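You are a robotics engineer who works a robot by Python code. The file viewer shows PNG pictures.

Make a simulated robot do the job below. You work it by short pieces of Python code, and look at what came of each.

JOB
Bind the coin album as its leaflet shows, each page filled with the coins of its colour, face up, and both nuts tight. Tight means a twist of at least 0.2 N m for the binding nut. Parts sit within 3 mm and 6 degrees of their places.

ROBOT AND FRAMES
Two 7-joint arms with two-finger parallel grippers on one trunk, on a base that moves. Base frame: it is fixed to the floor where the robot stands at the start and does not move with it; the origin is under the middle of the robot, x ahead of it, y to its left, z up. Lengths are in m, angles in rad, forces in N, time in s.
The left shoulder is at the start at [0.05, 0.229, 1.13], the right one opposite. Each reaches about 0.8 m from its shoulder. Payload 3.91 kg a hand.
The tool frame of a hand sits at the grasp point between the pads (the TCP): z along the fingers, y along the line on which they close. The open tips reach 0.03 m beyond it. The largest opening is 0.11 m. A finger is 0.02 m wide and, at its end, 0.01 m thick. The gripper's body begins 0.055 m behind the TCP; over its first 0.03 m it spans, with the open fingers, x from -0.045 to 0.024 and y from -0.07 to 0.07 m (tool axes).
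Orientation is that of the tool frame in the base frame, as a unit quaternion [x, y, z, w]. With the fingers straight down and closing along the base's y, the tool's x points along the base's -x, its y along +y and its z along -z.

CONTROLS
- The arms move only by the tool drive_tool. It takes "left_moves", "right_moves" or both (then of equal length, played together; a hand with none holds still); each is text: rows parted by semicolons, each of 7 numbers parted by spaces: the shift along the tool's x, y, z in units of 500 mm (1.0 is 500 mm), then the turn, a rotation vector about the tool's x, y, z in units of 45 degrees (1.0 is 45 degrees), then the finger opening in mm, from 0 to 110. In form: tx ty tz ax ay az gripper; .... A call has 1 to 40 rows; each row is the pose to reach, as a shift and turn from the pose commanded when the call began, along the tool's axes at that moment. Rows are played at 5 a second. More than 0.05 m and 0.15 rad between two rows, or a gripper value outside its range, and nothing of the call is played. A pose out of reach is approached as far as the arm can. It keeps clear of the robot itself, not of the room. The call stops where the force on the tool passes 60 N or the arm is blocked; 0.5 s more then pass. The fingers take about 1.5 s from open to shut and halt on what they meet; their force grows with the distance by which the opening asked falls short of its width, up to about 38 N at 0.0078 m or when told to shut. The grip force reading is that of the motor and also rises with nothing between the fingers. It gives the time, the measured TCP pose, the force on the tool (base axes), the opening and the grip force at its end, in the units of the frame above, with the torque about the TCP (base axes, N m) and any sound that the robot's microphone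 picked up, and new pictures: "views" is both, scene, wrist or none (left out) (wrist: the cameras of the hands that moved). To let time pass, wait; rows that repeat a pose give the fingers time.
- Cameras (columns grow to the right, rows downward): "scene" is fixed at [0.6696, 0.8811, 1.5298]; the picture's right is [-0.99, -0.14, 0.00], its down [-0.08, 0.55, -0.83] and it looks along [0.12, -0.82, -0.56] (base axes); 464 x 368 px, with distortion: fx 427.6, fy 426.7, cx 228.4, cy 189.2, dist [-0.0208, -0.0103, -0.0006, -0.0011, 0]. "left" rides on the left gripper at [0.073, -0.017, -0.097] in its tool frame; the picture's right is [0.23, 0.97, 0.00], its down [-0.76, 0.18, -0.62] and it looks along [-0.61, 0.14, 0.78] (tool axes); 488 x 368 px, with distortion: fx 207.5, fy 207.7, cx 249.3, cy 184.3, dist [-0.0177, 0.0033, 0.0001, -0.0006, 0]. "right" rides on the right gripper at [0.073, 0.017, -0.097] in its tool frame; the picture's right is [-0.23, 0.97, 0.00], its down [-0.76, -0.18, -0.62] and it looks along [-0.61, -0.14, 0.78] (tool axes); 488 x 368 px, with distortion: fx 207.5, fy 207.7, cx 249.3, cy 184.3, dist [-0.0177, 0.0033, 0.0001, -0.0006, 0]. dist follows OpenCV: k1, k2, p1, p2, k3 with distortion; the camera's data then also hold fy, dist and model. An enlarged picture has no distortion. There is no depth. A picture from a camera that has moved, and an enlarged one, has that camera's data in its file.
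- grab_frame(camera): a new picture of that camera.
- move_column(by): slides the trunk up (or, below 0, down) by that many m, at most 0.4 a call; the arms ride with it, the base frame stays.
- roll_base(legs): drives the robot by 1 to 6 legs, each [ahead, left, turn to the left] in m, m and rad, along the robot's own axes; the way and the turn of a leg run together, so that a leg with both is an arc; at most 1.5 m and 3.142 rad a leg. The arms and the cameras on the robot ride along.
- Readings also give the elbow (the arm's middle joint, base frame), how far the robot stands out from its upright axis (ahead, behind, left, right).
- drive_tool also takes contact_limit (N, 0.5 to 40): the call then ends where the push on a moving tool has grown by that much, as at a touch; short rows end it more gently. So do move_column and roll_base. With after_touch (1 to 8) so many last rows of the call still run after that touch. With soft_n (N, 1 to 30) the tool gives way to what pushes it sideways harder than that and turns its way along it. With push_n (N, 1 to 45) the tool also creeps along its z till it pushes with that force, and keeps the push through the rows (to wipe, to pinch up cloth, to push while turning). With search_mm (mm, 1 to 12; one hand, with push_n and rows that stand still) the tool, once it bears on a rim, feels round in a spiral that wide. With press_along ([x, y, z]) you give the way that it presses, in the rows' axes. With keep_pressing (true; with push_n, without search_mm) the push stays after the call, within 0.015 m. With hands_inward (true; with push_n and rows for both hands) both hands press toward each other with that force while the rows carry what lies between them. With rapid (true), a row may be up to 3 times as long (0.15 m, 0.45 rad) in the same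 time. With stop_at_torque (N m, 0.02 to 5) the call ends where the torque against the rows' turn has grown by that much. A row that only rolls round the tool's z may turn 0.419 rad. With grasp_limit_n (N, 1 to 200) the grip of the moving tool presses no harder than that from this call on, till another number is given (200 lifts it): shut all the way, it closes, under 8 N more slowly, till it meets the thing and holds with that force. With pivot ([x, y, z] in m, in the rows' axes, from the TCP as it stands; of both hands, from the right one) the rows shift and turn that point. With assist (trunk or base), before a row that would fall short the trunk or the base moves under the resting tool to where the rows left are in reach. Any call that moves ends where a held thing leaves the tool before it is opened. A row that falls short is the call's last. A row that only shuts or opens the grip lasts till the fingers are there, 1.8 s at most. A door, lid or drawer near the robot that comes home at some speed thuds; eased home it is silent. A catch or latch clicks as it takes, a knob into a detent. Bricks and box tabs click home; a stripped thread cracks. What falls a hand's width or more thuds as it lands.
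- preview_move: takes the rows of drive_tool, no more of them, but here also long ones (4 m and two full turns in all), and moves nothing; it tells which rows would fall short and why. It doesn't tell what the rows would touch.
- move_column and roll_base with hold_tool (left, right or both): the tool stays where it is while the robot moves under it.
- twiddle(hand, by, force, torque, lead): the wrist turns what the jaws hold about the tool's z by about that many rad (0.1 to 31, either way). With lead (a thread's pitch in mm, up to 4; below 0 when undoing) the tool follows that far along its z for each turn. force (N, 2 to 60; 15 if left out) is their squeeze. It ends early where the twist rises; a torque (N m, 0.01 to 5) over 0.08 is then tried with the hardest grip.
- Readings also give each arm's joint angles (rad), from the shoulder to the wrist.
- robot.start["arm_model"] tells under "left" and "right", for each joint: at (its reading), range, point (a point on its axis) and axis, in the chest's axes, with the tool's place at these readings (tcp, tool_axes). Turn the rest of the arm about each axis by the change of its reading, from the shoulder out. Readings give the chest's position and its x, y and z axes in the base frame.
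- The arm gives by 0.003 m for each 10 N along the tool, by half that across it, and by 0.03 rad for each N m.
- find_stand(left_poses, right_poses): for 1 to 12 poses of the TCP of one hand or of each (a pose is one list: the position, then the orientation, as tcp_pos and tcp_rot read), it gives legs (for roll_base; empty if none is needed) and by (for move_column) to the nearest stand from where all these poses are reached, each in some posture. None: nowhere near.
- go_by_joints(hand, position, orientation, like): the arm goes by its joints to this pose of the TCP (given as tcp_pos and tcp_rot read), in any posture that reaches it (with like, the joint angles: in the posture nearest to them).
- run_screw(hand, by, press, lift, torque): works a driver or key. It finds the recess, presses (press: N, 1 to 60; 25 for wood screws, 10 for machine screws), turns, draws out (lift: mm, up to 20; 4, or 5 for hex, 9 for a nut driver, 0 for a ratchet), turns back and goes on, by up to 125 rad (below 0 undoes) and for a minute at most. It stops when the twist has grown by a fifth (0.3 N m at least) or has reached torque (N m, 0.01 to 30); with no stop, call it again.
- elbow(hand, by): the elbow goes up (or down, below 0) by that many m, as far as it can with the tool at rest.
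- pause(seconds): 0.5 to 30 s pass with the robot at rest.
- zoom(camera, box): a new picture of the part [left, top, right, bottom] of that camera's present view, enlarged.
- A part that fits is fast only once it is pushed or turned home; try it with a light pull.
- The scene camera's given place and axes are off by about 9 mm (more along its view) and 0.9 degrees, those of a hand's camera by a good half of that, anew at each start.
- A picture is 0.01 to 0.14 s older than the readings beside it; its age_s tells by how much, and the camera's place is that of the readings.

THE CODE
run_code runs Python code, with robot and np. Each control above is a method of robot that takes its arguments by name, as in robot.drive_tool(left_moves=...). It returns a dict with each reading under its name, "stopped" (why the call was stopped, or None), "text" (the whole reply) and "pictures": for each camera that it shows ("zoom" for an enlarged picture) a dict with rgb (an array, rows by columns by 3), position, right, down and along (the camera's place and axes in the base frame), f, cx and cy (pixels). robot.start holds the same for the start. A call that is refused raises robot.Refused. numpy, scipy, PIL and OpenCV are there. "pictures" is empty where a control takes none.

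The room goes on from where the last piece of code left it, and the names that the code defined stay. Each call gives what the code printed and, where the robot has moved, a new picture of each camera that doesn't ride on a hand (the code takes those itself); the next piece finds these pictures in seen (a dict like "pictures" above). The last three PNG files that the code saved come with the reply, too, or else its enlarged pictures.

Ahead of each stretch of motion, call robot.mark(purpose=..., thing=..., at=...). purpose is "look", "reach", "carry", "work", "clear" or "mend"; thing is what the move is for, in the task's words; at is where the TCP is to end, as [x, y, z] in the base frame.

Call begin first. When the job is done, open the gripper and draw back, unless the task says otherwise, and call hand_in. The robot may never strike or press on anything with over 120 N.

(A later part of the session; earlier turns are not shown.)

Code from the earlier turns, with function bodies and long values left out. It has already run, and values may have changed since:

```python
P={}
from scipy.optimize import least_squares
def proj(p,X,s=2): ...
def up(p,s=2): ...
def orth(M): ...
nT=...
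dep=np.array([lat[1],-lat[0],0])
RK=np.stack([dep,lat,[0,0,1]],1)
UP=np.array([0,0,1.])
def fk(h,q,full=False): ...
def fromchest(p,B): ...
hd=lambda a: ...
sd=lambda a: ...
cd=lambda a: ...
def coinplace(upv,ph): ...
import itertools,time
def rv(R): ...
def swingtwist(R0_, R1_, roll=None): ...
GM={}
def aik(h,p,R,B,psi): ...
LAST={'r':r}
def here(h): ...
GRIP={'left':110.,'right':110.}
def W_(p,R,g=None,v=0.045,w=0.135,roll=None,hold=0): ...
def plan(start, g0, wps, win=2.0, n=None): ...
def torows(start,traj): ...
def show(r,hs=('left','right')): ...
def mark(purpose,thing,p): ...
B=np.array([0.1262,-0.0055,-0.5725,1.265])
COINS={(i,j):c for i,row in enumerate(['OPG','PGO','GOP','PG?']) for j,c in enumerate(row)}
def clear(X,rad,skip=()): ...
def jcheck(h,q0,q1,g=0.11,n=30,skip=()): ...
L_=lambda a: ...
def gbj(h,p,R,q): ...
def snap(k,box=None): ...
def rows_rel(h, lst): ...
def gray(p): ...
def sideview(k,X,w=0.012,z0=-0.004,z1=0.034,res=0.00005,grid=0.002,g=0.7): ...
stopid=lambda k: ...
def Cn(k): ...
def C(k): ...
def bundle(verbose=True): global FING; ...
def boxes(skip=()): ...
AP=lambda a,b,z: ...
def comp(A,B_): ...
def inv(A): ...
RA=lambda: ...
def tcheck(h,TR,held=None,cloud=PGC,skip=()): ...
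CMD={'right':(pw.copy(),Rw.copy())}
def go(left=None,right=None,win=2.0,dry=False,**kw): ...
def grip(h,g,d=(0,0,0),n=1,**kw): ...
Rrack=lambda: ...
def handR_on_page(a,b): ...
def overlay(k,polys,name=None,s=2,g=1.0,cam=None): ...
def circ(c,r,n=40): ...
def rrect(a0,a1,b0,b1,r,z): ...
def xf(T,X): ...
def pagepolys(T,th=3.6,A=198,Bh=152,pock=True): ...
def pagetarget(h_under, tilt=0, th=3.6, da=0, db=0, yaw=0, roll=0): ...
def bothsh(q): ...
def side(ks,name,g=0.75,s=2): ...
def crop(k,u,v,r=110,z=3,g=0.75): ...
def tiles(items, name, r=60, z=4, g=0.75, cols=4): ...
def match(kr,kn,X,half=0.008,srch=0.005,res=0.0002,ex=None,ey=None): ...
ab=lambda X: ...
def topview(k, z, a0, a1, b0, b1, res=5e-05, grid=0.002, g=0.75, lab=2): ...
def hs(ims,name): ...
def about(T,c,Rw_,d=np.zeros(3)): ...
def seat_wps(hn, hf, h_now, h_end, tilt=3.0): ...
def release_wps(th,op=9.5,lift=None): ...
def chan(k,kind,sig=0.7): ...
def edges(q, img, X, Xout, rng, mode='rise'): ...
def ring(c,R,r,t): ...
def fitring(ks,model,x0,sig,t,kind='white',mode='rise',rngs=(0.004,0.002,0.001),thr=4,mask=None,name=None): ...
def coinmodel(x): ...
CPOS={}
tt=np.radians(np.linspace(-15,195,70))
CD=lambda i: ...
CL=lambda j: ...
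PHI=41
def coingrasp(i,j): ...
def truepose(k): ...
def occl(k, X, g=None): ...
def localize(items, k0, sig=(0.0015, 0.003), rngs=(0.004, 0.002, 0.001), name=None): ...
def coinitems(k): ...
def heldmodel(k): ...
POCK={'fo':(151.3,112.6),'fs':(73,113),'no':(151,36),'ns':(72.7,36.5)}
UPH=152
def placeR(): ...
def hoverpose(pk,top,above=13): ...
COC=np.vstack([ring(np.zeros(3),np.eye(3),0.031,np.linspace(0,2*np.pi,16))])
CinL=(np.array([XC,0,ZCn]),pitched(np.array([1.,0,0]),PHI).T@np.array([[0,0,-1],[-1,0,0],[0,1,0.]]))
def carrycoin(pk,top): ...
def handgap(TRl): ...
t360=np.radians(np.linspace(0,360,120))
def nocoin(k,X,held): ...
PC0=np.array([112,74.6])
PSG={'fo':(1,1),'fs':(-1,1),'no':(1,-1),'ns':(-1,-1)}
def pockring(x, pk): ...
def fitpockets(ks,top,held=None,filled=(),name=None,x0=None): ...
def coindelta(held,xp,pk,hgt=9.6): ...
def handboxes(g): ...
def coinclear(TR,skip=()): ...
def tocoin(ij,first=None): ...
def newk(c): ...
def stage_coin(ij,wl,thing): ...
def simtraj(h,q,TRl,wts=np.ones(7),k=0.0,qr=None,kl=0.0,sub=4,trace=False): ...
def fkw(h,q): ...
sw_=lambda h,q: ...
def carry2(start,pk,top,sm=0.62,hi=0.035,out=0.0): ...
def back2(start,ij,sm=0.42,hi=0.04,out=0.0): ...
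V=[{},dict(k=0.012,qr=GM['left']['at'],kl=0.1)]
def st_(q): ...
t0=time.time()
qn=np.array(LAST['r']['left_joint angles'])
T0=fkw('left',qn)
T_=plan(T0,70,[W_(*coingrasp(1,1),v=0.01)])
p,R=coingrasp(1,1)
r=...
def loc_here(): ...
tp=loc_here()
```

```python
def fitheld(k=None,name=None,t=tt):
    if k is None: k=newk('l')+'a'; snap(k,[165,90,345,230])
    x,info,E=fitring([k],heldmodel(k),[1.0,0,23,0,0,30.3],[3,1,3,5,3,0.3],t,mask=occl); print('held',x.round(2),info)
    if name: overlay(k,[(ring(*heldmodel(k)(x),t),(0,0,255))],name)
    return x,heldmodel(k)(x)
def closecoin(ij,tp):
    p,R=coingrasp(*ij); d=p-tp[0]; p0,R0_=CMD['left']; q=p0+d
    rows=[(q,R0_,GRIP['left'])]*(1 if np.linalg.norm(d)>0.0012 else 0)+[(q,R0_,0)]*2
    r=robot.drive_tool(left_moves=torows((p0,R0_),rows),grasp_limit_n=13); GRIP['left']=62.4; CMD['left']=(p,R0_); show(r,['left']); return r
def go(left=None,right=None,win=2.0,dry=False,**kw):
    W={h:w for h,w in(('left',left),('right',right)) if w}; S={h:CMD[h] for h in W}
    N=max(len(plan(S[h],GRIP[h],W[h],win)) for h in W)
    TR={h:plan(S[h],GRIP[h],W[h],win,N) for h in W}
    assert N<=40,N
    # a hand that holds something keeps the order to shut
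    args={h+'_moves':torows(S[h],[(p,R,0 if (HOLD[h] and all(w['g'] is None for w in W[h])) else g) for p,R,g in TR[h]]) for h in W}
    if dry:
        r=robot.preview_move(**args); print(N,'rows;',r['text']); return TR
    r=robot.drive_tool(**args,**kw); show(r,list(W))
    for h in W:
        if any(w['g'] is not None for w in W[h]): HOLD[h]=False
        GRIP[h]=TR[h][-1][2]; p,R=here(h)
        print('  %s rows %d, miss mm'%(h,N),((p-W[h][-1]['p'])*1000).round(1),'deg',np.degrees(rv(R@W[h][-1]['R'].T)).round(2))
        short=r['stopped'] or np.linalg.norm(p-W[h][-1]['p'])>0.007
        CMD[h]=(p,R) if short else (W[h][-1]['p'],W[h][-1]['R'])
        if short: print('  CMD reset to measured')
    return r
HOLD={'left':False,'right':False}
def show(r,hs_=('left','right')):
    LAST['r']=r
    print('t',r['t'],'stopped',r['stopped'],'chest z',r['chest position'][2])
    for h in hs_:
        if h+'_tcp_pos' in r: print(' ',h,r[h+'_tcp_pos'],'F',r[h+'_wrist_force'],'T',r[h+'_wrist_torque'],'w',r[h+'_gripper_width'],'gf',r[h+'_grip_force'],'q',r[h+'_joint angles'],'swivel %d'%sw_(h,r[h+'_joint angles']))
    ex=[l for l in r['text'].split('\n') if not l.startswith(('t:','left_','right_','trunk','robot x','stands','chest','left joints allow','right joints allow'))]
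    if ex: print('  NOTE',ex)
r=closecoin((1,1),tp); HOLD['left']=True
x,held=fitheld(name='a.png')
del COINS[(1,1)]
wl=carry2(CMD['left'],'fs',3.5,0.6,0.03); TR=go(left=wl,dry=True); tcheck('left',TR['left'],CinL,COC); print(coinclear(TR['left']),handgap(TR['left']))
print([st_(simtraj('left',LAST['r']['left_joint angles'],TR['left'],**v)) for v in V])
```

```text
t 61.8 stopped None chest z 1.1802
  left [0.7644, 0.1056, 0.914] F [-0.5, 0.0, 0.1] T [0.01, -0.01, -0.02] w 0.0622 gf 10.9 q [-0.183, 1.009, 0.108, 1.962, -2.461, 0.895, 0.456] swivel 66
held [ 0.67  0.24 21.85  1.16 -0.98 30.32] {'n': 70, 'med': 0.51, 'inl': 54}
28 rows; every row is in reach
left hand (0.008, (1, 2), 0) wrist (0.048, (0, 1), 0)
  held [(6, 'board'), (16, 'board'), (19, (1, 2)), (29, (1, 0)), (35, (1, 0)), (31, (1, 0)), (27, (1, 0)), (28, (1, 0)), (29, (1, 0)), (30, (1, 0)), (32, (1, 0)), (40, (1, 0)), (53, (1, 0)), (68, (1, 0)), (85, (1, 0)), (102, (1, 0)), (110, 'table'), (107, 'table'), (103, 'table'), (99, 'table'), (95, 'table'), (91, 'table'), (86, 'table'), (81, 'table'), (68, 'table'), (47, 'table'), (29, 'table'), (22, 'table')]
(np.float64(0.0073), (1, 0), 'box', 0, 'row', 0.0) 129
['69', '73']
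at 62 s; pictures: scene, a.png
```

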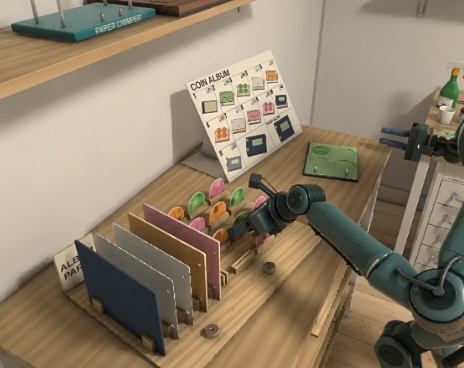

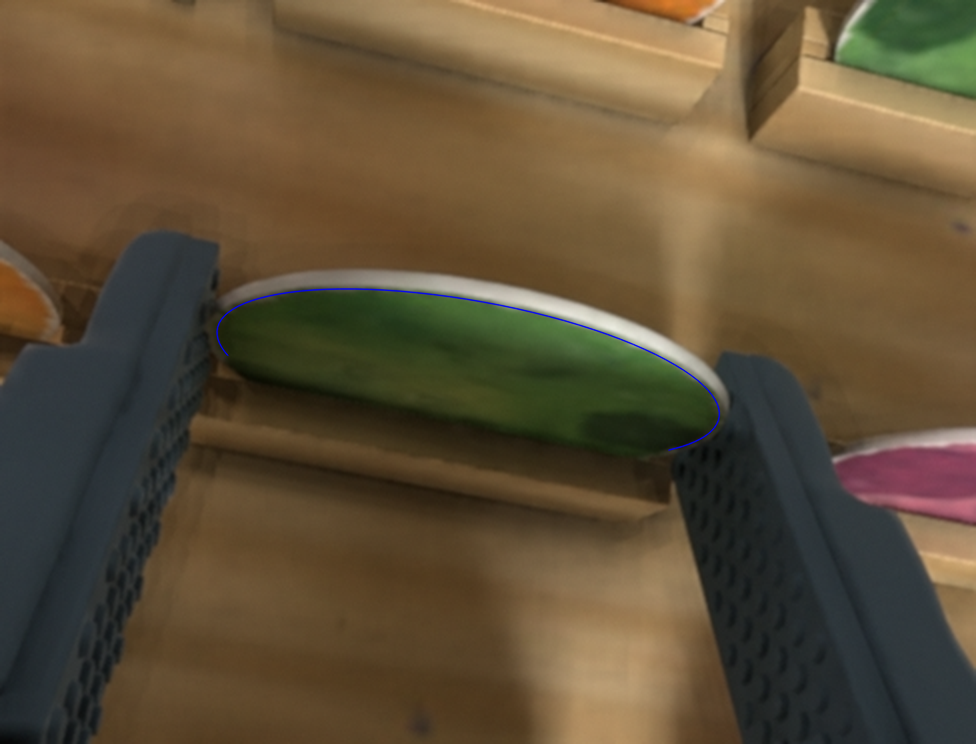

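```python
def relheight(x,lean): return (10-x[0])*sd(lean)+(29.5-x[2])*cd(lean)+0.9
def besttilt(x):
    t=18.
    for _ in range(5): t=np.degrees(np.arcsin((relheight(x,PHI-t+x[3])-0.3)/31.2))
    return t-x[3],relheight(x,PHI-t+x[3])
HX=[x]
def hoverpose(pk,top,above=12):
    x=HX[0]; t,hg=besttilt(x); R=coinplace(hd(UPH),PHI-t); c=AP(*POCK[pk],top+hg+above)-hd(UPH)*0.001
    return c-R@np.array([x[0]+0.66,0,x[2]+0.75])/1000,R
FILLED=['fo']
def hover_measure(pk,top):
    k=newk('l'); snap(k+'a',[165,90,345,230]); snap(k+'b',[40,0,488,240])
    x,held=fitheld(k+'a',t=t360); xp=fitpockets([k+'a',k+'b'],top,held,FILLED,name='a.png')
    lean=np.degrees(np.arccos(-truepose(k+'a')[1][2,2])); tilt=np.degrees(np.arccos(held[1][2,2])); hg=relheight(x,lean)
    cc=held[0]-held[1][:,2]*0.001; d=pockring(xp,pk)[0]-hd(UPH)*0.001*(tilt/18)**2+UP*hg/1000-cc
    print('delta',(RA().T@d*1000).round(2),'hgt %.1f tilt %.1f low edge %.1f'%(hg,tilt,hg-31.2*sd(tilt)-1)); return d
def docarry(pk,top,thing,sm=0.6):
    wl=carry2(CMD['left'],pk,top,sm,0.03); TR=go(left=wl,dry=True)
    sims=[st_(simtraj('left',LAST['r']['left_joint angles'],TR['left'],sub=2,**v)) for v in V]; cl=coinclear(TR['left']); hg=handgap(TR['left'])
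    hc=min(clear(comp((p,R),CinL)[0]+COC@comp((p,R),CinL)[1].T,0,('board','table'))[0] for p,R,g in TR['left'][2:])
    print(sims,cl,hg,hc); assert all('F' not in s and int(s)<100 for s in sims) and hg>15 and hc>0.012 and cl[0]>0.003
    mark('carry',thing,wl[-1]['p']); r=go(left=wl); return hover_measure(pk,top)
d=docarry('fs',3.5,'green coin')
```

```text
28 rows; every row is in reach
['69', '73'] (np.float64(0.0073), (1, 0), 'box', 0, 'row', 0.0) 134 0.019
t 67.8 stopped None chest z 1.1799
  left [0.582, -0.2834, 0.9108] F [0.4, -0.7, -0.6] T [0.0, 0.01, -0.01] w 0.0622 gf 10.3 q [1.175, 0.222, -1.337, 1.473, -2.327, 1.552, -1.878] swivel 69
  left rows 28, miss mm [-0.2 -0.1 -3.4] deg [-0.11 -0.01  0.4 ]
held [ 0.29  0.16 22.28  2.69 -0.63 30.3 ] {'n': 120, 'med': 0.36, 'inl': 102}
pockets [110.99  74.51   4.2   -0.54  33.49   0.01   0.01] n 149 med 0.34
delta [-0.76  0.31 -7.93] hgt 11.2 tilt 22.4 low edge -1.7
at 68 s; pictures: scene, a.png
```

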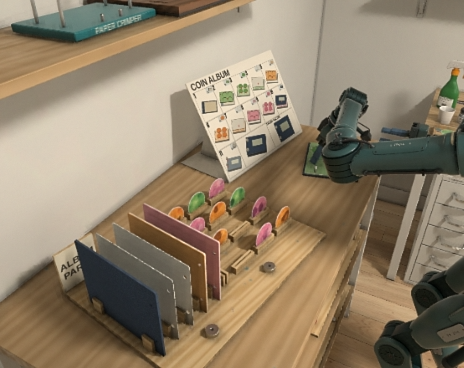

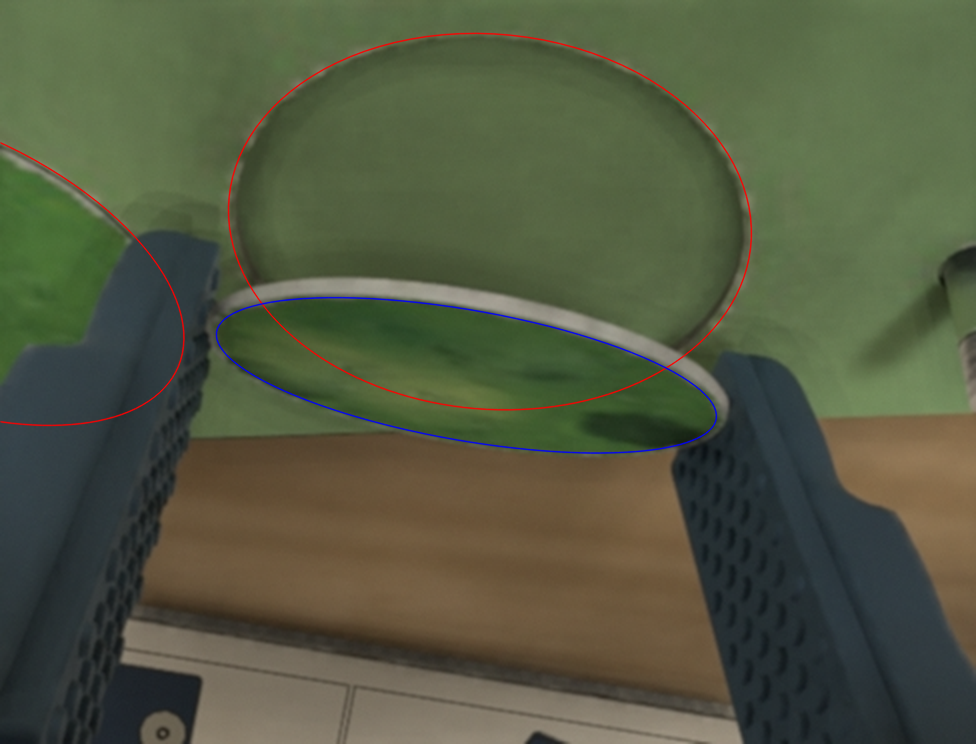

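```python
r=robot.pause(seconds=0.5); show(r,['left']); d=hover_measure('fs',3.5); print((here('left')[0]-CMD['left'][0])*1000)
```

```text
t 68.3 stopped None chest z 1.1799
  left [0.5819, -0.2835, 0.911] F [0.3, -0.5, 0.3] T [-0.01, 0.0, 0.02] w 0.0622 gf 10.9 q [1.175, 0.222, -1.337, 1.473, -2.325, 1.552, -1.878] swivel 69
held [ 0.4   0.06 22.1   2.72 -0.59 30.31] {'n': 120, 'med': 0.34, 'inl': 103}
pockets [111.03  74.45   4.29  -0.57  33.51   0.01  -0.01] n 158 med 0.32
delta [-0.78  0.58 -8.06] hgt 11.3 tilt 22.4 low edge -1.6
[-0.3462 -0.1741 -3.1668]
at 68 s; pictures: scene, a.png
```

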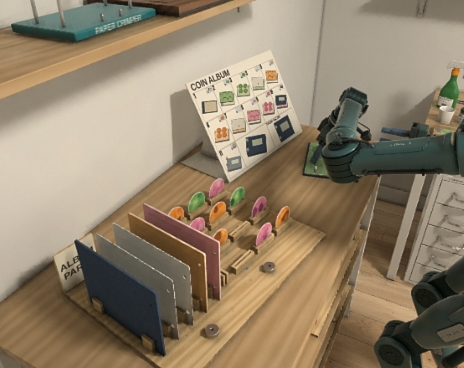

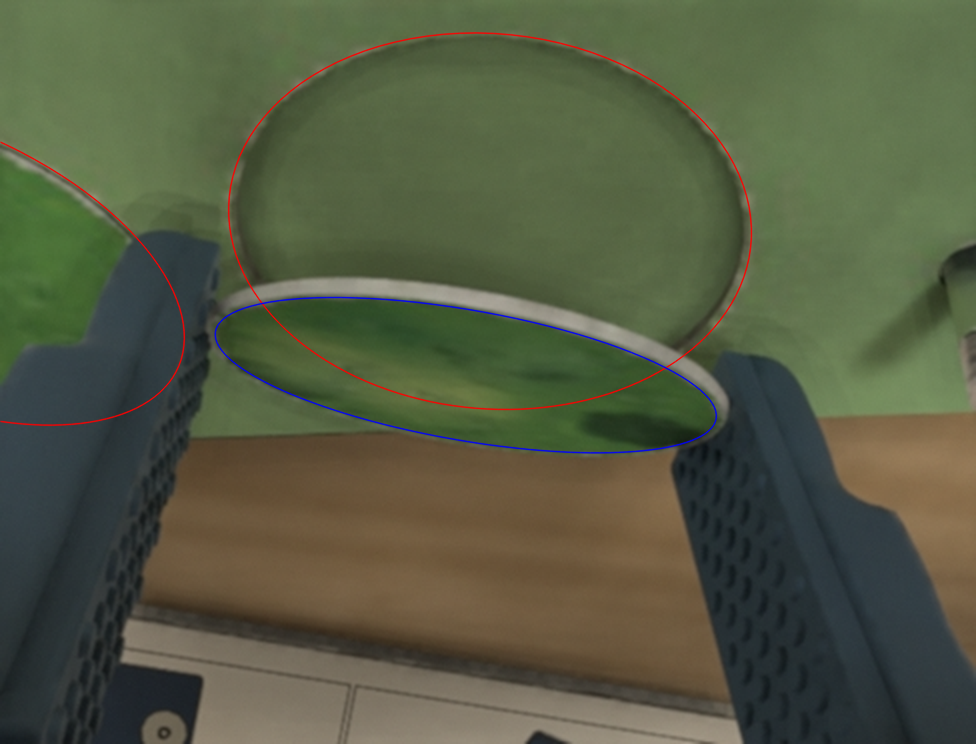

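```python
def setcoin(d,pk,top,thing):
    p0,R0_=CMD['left']; d=d-UP*0.0004; dh=d*[1,1,0]
    r=go(left=[W_(p0+dh+UP*d[2]*0.4,R0_,v=0.005),W_(p0+d,R0_,v=0.005)],win=1)
    d2=hover_measure(pk,top)
    if np.linalg.norm(d2[:2])>0.0012 or d2[2]<-0.0025:
        print('NOT RELEASED'); return d2
    mark('clear',thing,CMD['left'][0]); HOLD['left']=False
    r=grip('left',70,n=2); FILLED.append(pk)
    k=newk('l')+'a'; snap(k,[165,90,345,230]); up(P[k]).save('a.png')
setcoin(d,'fs',3.5,'green coin')
```

```text
t 69.2 stopped None chest z 1.1799
  left [0.5828, -0.2831, 0.9013] F [0.3, 0.8, 0.1] T [-0.05, 0.03, -0.02] w 0.0622 gf 10.9 q [1.164, 0.223, -1.346, 1.464, -2.334, 1.536, -1.878] swivel 69
  left rows 3, miss mm [-0.5  0.7 -3.4] deg [-0.22  0.    0.48]
held [ 0.29  0.14 22.25  2.64 -0.58 30.3 ] {'n': 120, 'med': 0.34, 'inl': 104}
pockets [110.09  74.33   3.38  -0.25  33.33  -0.05   0.01] n 151 med 0.36
delta [-0.36 -0.26 -0.33] hgt 11.2 tilt 22.3 low edge -1.6
t 70.0 stopped None chest z 1.1799
  left [0.5827, -0.2831, 0.9013] F [-0.4, -1.0, -0.1] T [0.0, -0.03, -0.01] w 0.0702 gf 0.1 q [1.164, 0.223, -1.346, 1.464, -2.334, 1.536, -1.878] swivel 69
at 70 s; pictures: scene, a.png
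```

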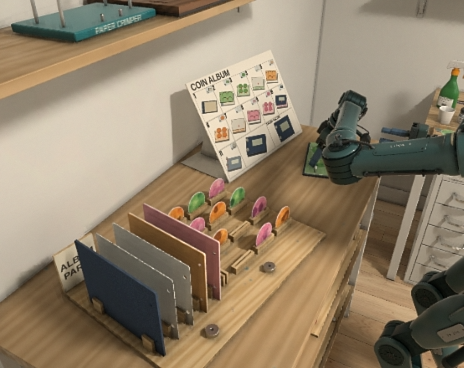

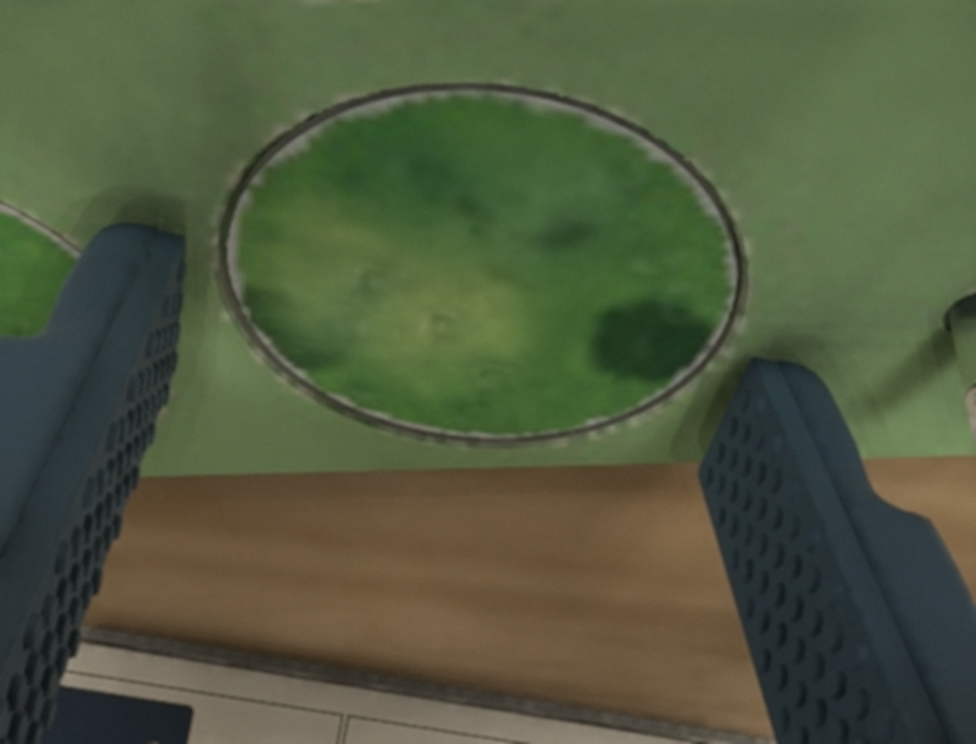

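```python
def doback(ij,thing,want=58):
    best=None; q=LAST['r']['left_joint angles']
    for sm in (0.25,0.45,0.65,0.8):
        wl=back2(CMD['left'],ij,sm,0.03); T_=plan(CMD['left'],70,wl); Q=[simtraj('left',q,T_,sub=2,trace=True,**v) for v in V]
        rg=GM['left']['rg']; mg=min(np.minimum(x-rg[:,0],rg[:,1]-x).min() for x in Q); q2=max(x[:,1].max() for x in Q)
        sc=max(abs(sw_('left',x[-1])-want) for x in Q)+200*max(0,0.15-mg)+200*max(0,q2-1.3)+len(T_)-27
        print(sm,[st_(x[-1]) for x in Q],'marg %.2f q2 %.2f'%(mg,q2),len(T_))
        if best is None or sc<best[0]: best=(sc,wl,q2,mg)
    wl=best[1]; TR=go(left=wl,dry=True); cl=coinclear(TR['left']); hg=handgap(TR['left']); tcheck('left',TR['left'],skip=tuple(COINS)); print(cl,hg)
    assert cl[0]>0.008 and hg>15 and best[2]<1.45 and best[3]>0.02
    return stage_coin(ij,wl,thing)
def goin(ij,tp):
    p0,R0_=CMD['left']; e=tp[0]-p0; CMD['left']=(p0+e*[0.8,0.8,0.6],orth(0.3*R0_+0.7*tp[1])); p,R=coingrasp(*ij); p=p-R[:,2]*0.0005
    r=go(left=[W_(p-R[:,2]*0.012+UP*0.003,R,v=0.014),W_(p,R,v=0.008)],win=1.5)
    tp=loc_here(); err=coingrasp(*ij)[0]-tp[0]
    assert np.linalg.norm(err)<0.004,err
    closecoin(ij,(tp[0]+R[:,2]*0.0005,tp[1])); HOLD['left']=True
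    x,held=fitheld(name='a.png'); HX[0]=x
    assert 0.060<LAST['r']['left_gripper_width']<0.064
    del COINS[ij]
tp=doback((2,0),'green coin')
```

```text
0.25 ['53', '66'] marg 0.25 q2 1.11 27
0.45 ['46', '63'] marg 0.22 q2 1.06 27
0.65 ['41', '61'] marg 0.20 q2 1.04 27
0.8 ['39', '61'] marg 0.06 q2 1.02 27
27 rows; every row is in reach
left hand (0.021, 'table', 0) wrist (0.12, 'board', 26)
(np.float64(0.0167), (2, 0), 'box', 1, 'row', 26.0) 134
t 75.9 stopped None chest z 1.1799
  left [0.772, 0.0109, 0.9457] F [-0.6, 0.1, 0.7] T [0.01, 0.03, -0.02] w 0.0702 gf 0.1 q [0.26, 0.836, -0.199, 1.939, -2.628, 1.159, 0.525] swivel 51
  left rows 27, miss mm [-0.4  1.9  0.4] deg [-0.1  -0.03  0.27]
[0.4796, 0.3109, 0.9817]
loc [ 1.4 -0.7  1.6] [ 0.37  0.04 -0.08] n 382 med 0.38 inl 322
true-cmd [ 0.8  0.1 -0.7] [-0.07 -0.43  0.42]
at 76 s; pictures: scene, a.png
```

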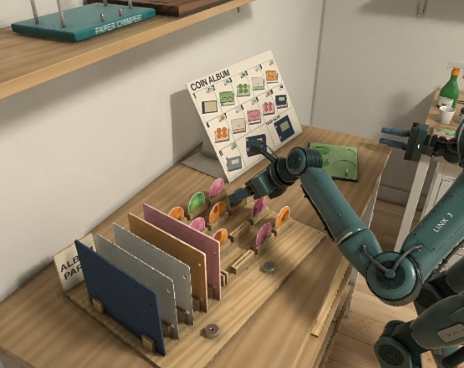

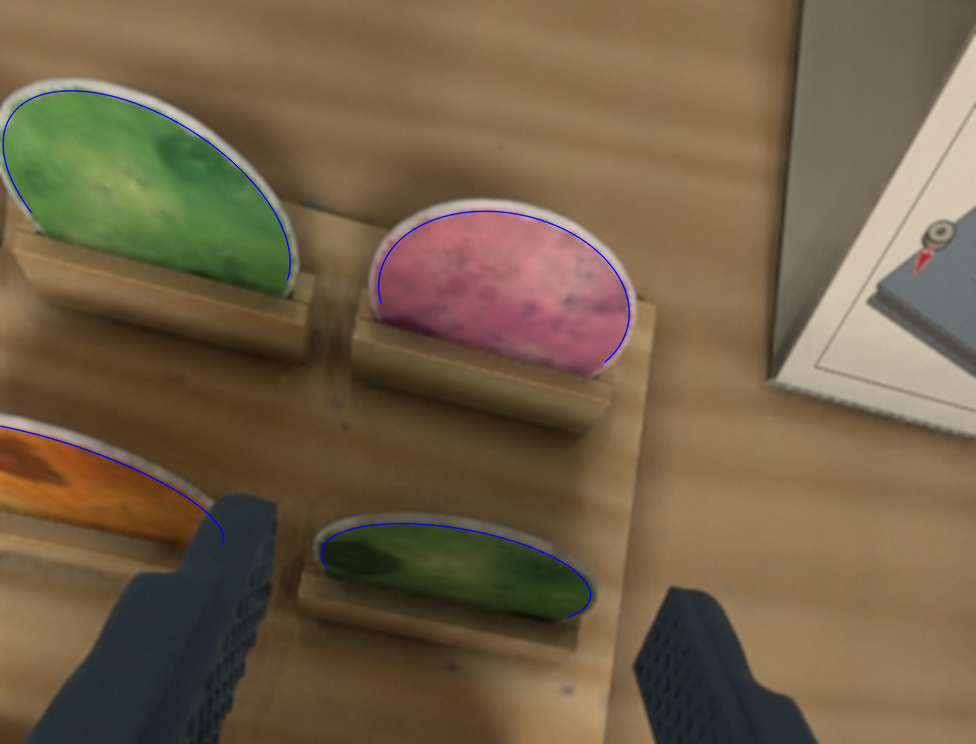

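```python
goin((2,0),tp)
d=docarry('no',3.5,'green coin')
```

```text
t 77.1 stopped None chest z 1.1799
  left [0.7839, 0.0041, 0.9151] F [-1.9, -1.0, -0.4] T [-0.01, 0.0, 0.02] w 0.0702 gf 0.1 q [0.262, 0.794, -0.237, 1.845, -2.663, 1.072, 0.494] swivel 51
  left rows 5, miss mm [-2.1  2.2 -0.6] deg [ 0.04 -0.16 -0.13]
loc [ 1.2 -1.8  0.6] [ 0.17  0.01 -0.11] n 322 med 0.52 inl 242
true-cmd [-0.6 -0.  -0.7] [ 0.11 -0.27  0.01]
t 78.3 stopped None chest z 1.1799
  left [0.7835, 0.0054, 0.9148] F [-0.4, 0.2, 0.3] T [0.03, 0.01, 0.01] w 0.0625 gf 11.3 q [0.269, 0.794, -0.243, 1.841, -2.662, 1.08, 0.49] swivel 51
held [ 0.89  0.48 23.37  0.67  0.02 30.26] {'n': 70, 'med': 0.56, 'inl': 58}
28 rows; every row is in reach
['72', '78'] (np.float64(0.0078), (2, 1), 'box', 1, 'row', 0.5) 33 0.019
t 84.3 stopped None chest z 1.1797
  left [0.4957, -0.3545, 0.9128] F [-0.1, 0.1, -0.5] T [-0.01, 0.01, -0.02] w 0.0625 gf 10.9 q [1.293, -0.052, -1.525, 1.321, -2.255, 1.51, -1.677] swivel 77
  left rows 28, miss mm [-2.   1.4 -0.6] deg [-0.05  0.34 -0.28]
held [ 1.06  0.33 23.2   1.19  0.22 30.28] {'n': 120, 'med': 0.49, 'inl': 98}
pockets [109.46  74.6    4.08  -0.13  33.6   -0.01  -0.04] n 136 med 0.43
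delta [ -0.85   2.75 -10.77] hgt 10.2 tilt 19.2 low edge -1.1
at 84 s; pictures: scene, a.png
```

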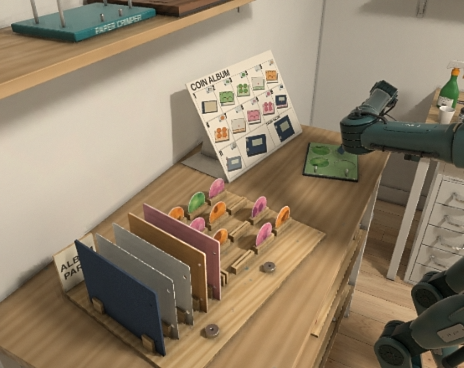

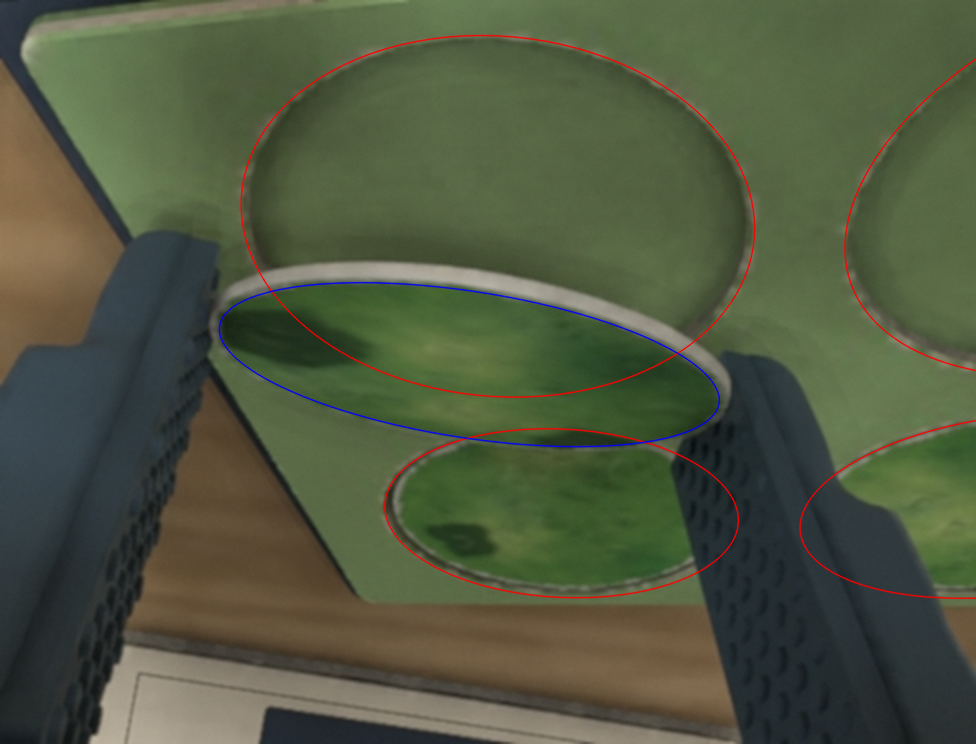

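```python
import inspect
_fp=fitpockets
def fitpockets(ks,top,held=None,filled=(),name=None):
    x0=np.r_[PC0-[1,0],top,0,33.3,0,0]; x=x0.copy(); sig=np.array([3,3,2,1,0.05,0.12,0.12]); imgs={k:chan(k,'min') for k in ks}; Q={k:C(k) for k in ks}
    for rg in (0.005,0.003,0.0015,0.001):
        E=[]
        for k in ks:
            for pk in PSG:
                if pk in filled: continue
                c,R,r=pockring(x,pk); X=ring(c,R,r,t360); dist=(c-Q[k]['position'])@Q[k]['along']
                e,n,stg_,ok=edges(Q[k],imgs[k],X,ring(c,R,r*1.03,t360),max(rg*P[k]['f']/dist,1.6),'ridge'); ok&=(stg_>4)&occl(k,X)&nocoin(k,X,held)
                E.append((k,pk,e,n,ok))
        f=lambda y:np.concatenate([np.sum((proj(Q[k],ring(*pockring(y,pk),t360),1)-e)*n,1)[ok]/0.8 for k,pk,e,n,ok in E]+[(y-x0)/sig*2])
        s=least_squares(f,x,loss='cauchy',x_scale=sig)
        # keep the priors quadratic
        w=1/np.sqrt(1+s.fun**2); w[-7:]=1; s=least_squares(lambda y:f(y)*w,s.x,x_scale=sig); x=s.x
    res=np.abs(f(x)[:-7])*0.8; print('pockets',x.round(2),'n',len(res),'med %.2f'%np.median(res))
    if name: overlay(ks[0],[(ring(*pockring(x,pk),t360),(255,0,0)) for pk in PSG]+([(ring(*held,t360),(0,0,255))] if held else []),name)
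    return x
d=hover_measure('no',3.5)
d2=setcoin(d,'no',3.5,'green coin')
import shutil; shutil.copy('a.png','b.png')
```

```text
held [ 1.    0.39 23.29  1.16  0.24 30.27] {'n': 120, 'med': 0.44, 'inl': 106}
pockets [109.53  74.23   4.38  -0.27  33.37   0.03  -0.04] n 137 med 0.65
delta [ -0.85   2.18 -10.5 ] hgt 10.1 tilt 19.1 low edge -1.1
t 85.4 stopped None chest z 1.1792
  left [0.4988, -0.3532, 0.9008] F [0.2, 1.0, -0.5] T [0.03, 0.02, 0.01] w 0.0625 gf 10.6 q [1.278, -0.049, -1.539, 1.312, -2.265, 1.489, -1.676] swivel 77
  left rows 4, miss mm [-1.9  2.1 -0.4] deg [-0.04  0.26 -0.35]
held [ 0.97  0.42 23.31  1.13  0.26 30.27] {'n': 118, 'med': 0.47, 'inl': 100}
pockets [109.22  75.45   4.61  -0.26  33.3    0.01   0.02] n 135 med 0.50
delta [0.41 1.09 0.36] hgt 10.1 tilt 19.0 low edge -1.0
t 86.2 stopped None chest z 1.1792
  left [0.499, -0.3533, 0.9008] F [-0.6, 0.1, 0.2] T [-0.01, 0.0, -0.03] w 0.0703 gf 0.2 q [1.279, -0.054, -1.539, 1.304, -2.258, 1.494, -1.682] swivel 77
at 86 s; pictures: scene, a.png, b.png
```

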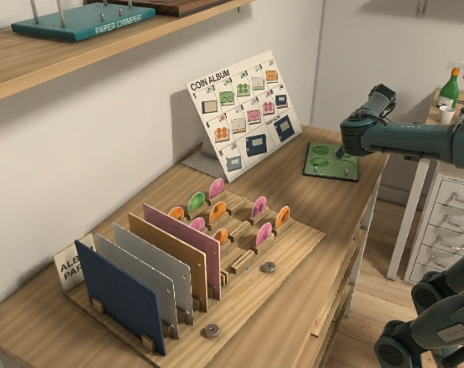

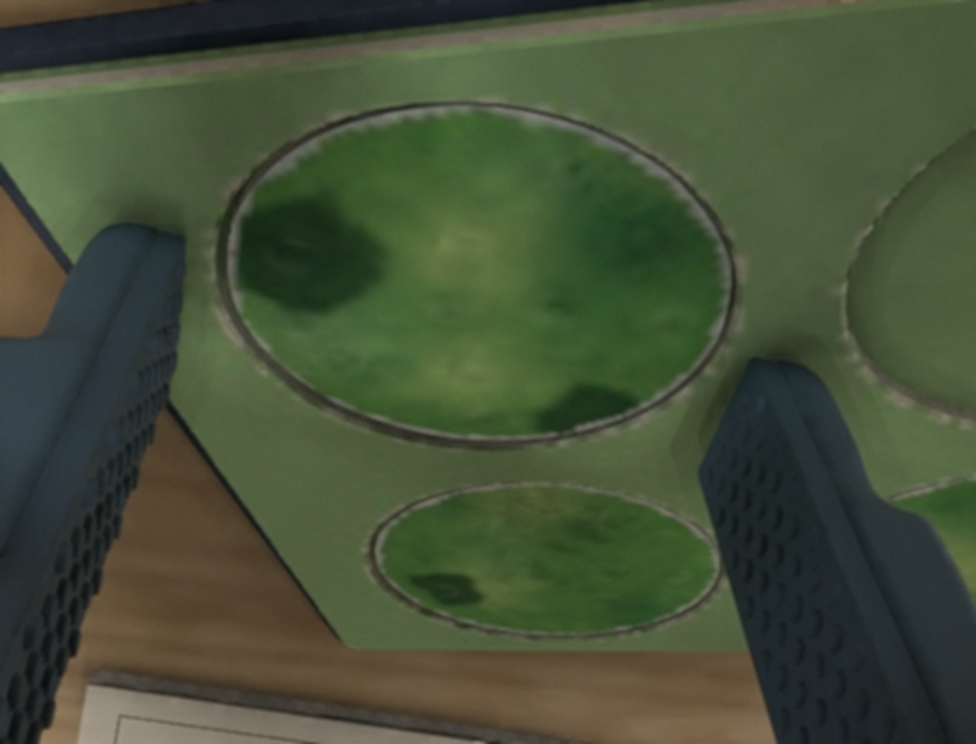

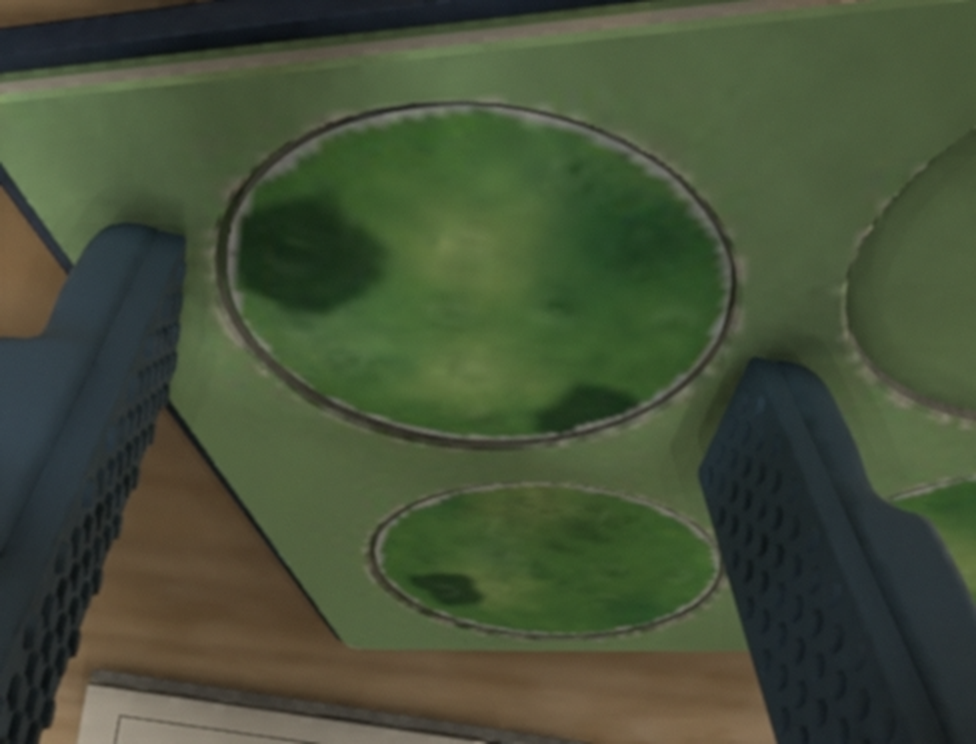

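```python
fitpockets=lambda ks,top,held=None,filled=(),name=None:_fp(ks,top,held,filled,name,np.r_[PC0-[1.5,0],top,0,33.45,0,0])
tp=doback((3,1),'green coin')
```

```text
0.25 ['72', '76'] marg 0.35 q2 1.17 28
0.45 ['67', '72'] marg 0.34 q2 1.15 27
0.65 ['62', '71'] marg 0.29 q2 1.13 27
0.8 ['58', '70'] marg 0.15 q2 1.13 30
27 rows; every row is in reach
left hand (0.018, 'table', 0) wrist (0.12, 'board', 26)
(np.float64(0.0161), (3, 0), 'box', 0, 'row', 26.0) 34
t 92.1 stopped None chest z 1.1806
  left [0.8686, 0.048, 0.9452] F [0.8, 0.0, 0.1] T [-0.02, 0.03, -0.01] w 0.0703 gf 0.0 q [0.599, 1.04, -0.559, 1.541, -2.327, 0.862, 0.422] swivel 68
  left rows 27, miss mm [-1.5  1.4 -1.6] deg [ 0.48  0.15 -0.14]
[0.5236, 0.3247, 1.0523]
loc [ 0.7 -2.9  0.4] [-0.5   0.45 -0.02] n 244 med 0.26 inl 242
true-cmd [ 0.2 -0.8 -1.4] [-0.16  0.77 -0.27]
at 92 s; pictures: scene, a.png
```

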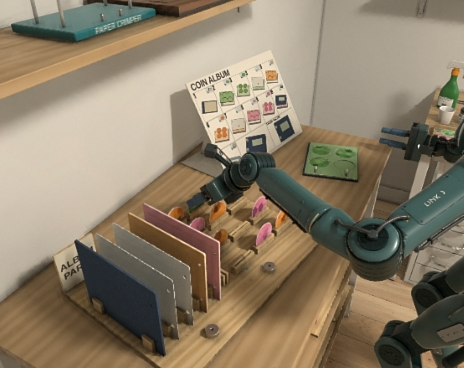

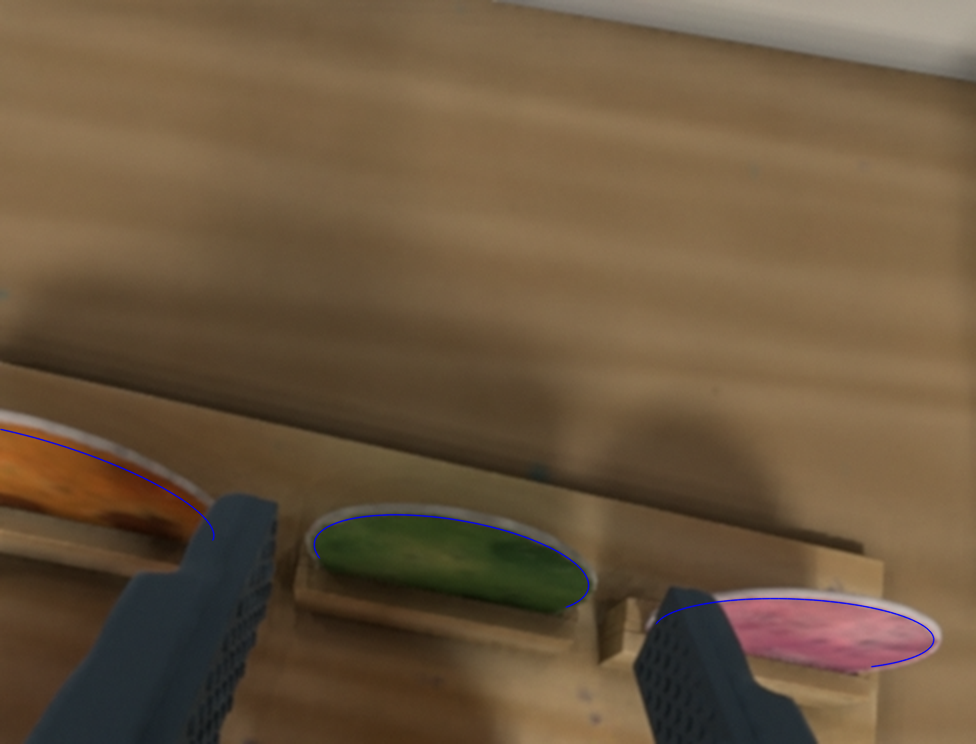

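```python
CPOS[(3,2)][:3]=[299.6,209.5,32.0]
_loc=localize
localize=lambda items,k0,name=None:_loc(items,k0,sig=(0.0015,0.0012),name=name)
tp=loc_here()
goin((3,1),tp)
d=docarry('ns',3.5,'green coin')
```

```text
loc [ 2.  -1.3 -0.4] [-0.01  0.01 -0.14] n 268 med 0.33 inl 256
true-cmd [-0.5 -1.2 -0.7] [ 0.32  0.38 -0.  ]
t 93.3 stopped None chest z 1.1806
  left [0.8832, 0.0428, 0.9164] F [0.4, -0.5, 0.3] T [-0.02, 0.0, 0.0] w 0.0703 gf 0.1 q [0.609, 0.97, -0.581, 1.424, -2.342, 0.791, 0.37] swivel 66
  left rows 5, miss mm [-0.9  1.5 -0.3] deg [ 0.04  0.08 -0.19]
loc [ 0.5 -2.2 -0.4] [-0.    0.01 -0.14] n 241 med 0.45 inl 197
true-cmd [0.6 0.9 0.5] [-0.04  0.11 -0.06]
t 94.8 stopped None chest z 1.1806
  left [0.8816, 0.0424, 0.9156] F [-0.2, 0.2, -0.1] T [0.0, 0.03, -0.01] w 0.0625 gf 11.7 q [0.604, 0.972, -0.579, 1.433, -2.347, 0.792, 0.379] swivel 66
held [ 1.68  0.2  22.83  1.16  0.49 30.31] {'n': 70, 'med': 0.63, 'inl': 47}
28 rows; every row is in reach
['77', '80'] (np.float64(0.0069), (3, 0), 'box', 0, 'row', 0.0) 63 0.019
t 100.8 stopped None chest z 1.1804
  left [0.5033, -0.2764, 0.9132] F [0.2, 0.0, -0.5] T [0.01, 0.0, 0.0] w 0.0625 gf 11.5 q [1.257, 0.195, -1.518, 1.691, -2.288, 1.59, -1.587] swivel 77
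  left rows 28, miss mm [-2.3  1.2  2.1] deg [-0.17  0.04 -0.2 ]
held [ 1.01  0.1  23.47  0.52  0.44 30.28] {'n': 120, 'med': 0.3, 'inl': 100}
pockets [110.78  75.39   3.67  -0.03  33.45  -0.02  -0.03] n 74 med 0.42
delta [ -0.44   2.29 -13.97] hgt 10.0 tilt 18.1 low edge -0.7
at 101 s; pictures: scene, a.png
```

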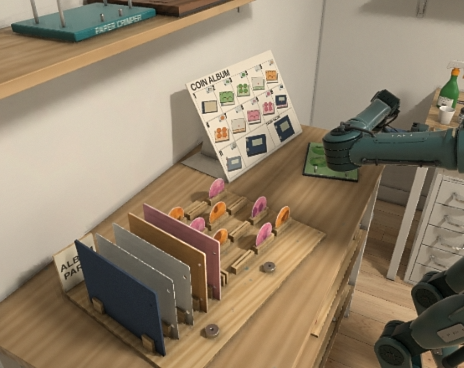

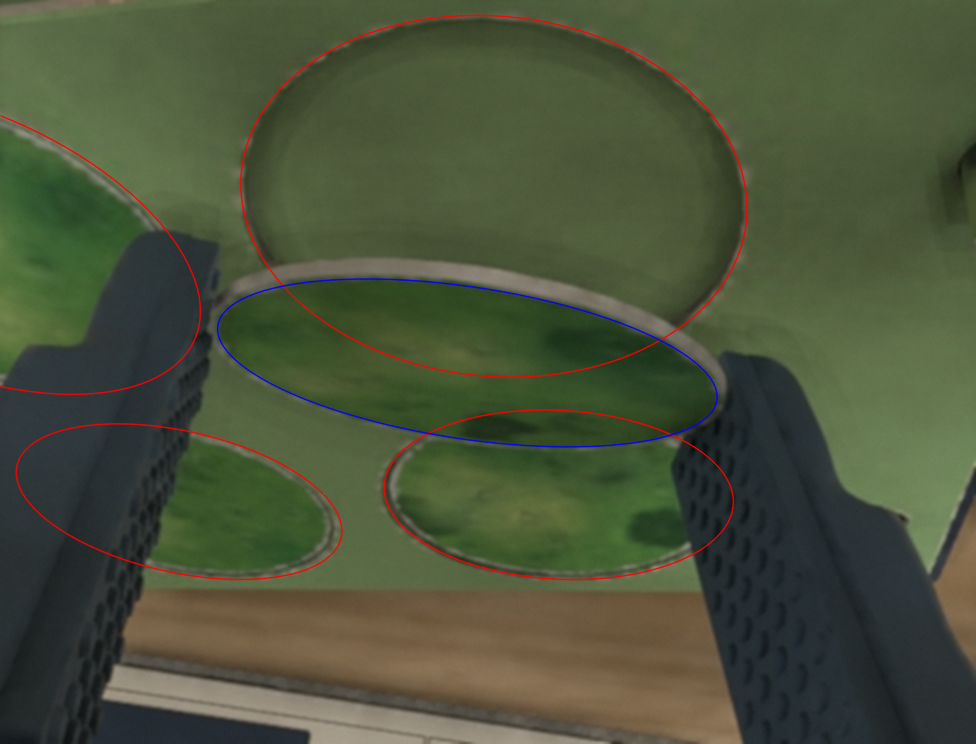

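```python
d2=setcoin(d,'ns',3.5,'green coin')
k=newk('l'); snap(k); up(P[k]).save('b.png')
```

```text
t 101.9 stopped None chest z 1.1805
  left [0.5058, -0.2753, 0.9008] F [-1.4, 1.4, 3.7] T [0.0, -0.06, -0.05] w 0.0626 gf 12.0 q [1.239, 0.195, -1.538, 1.677, -2.311, 1.562, -1.585] swivel 77
  left rows 4, miss mm [-2.9  1.7  1.6] deg [-0.23 -0.08 -0.24]
held [ 1.    0.08 23.43 -2.11  0.43 30.28] {'n': 120, 'med': 0.41, 'inl': 102}
pockets [110.29  76.41   2.02  -0.07  33.44   0.    -0.01] n 45 med 0.34
delta [-0.22  1.27 -0.76] hgt 10.1 tilt 15.3 low edge 0.8
NOT RELEASED
at 102 s; pictures: scene, a.png, b.png
```

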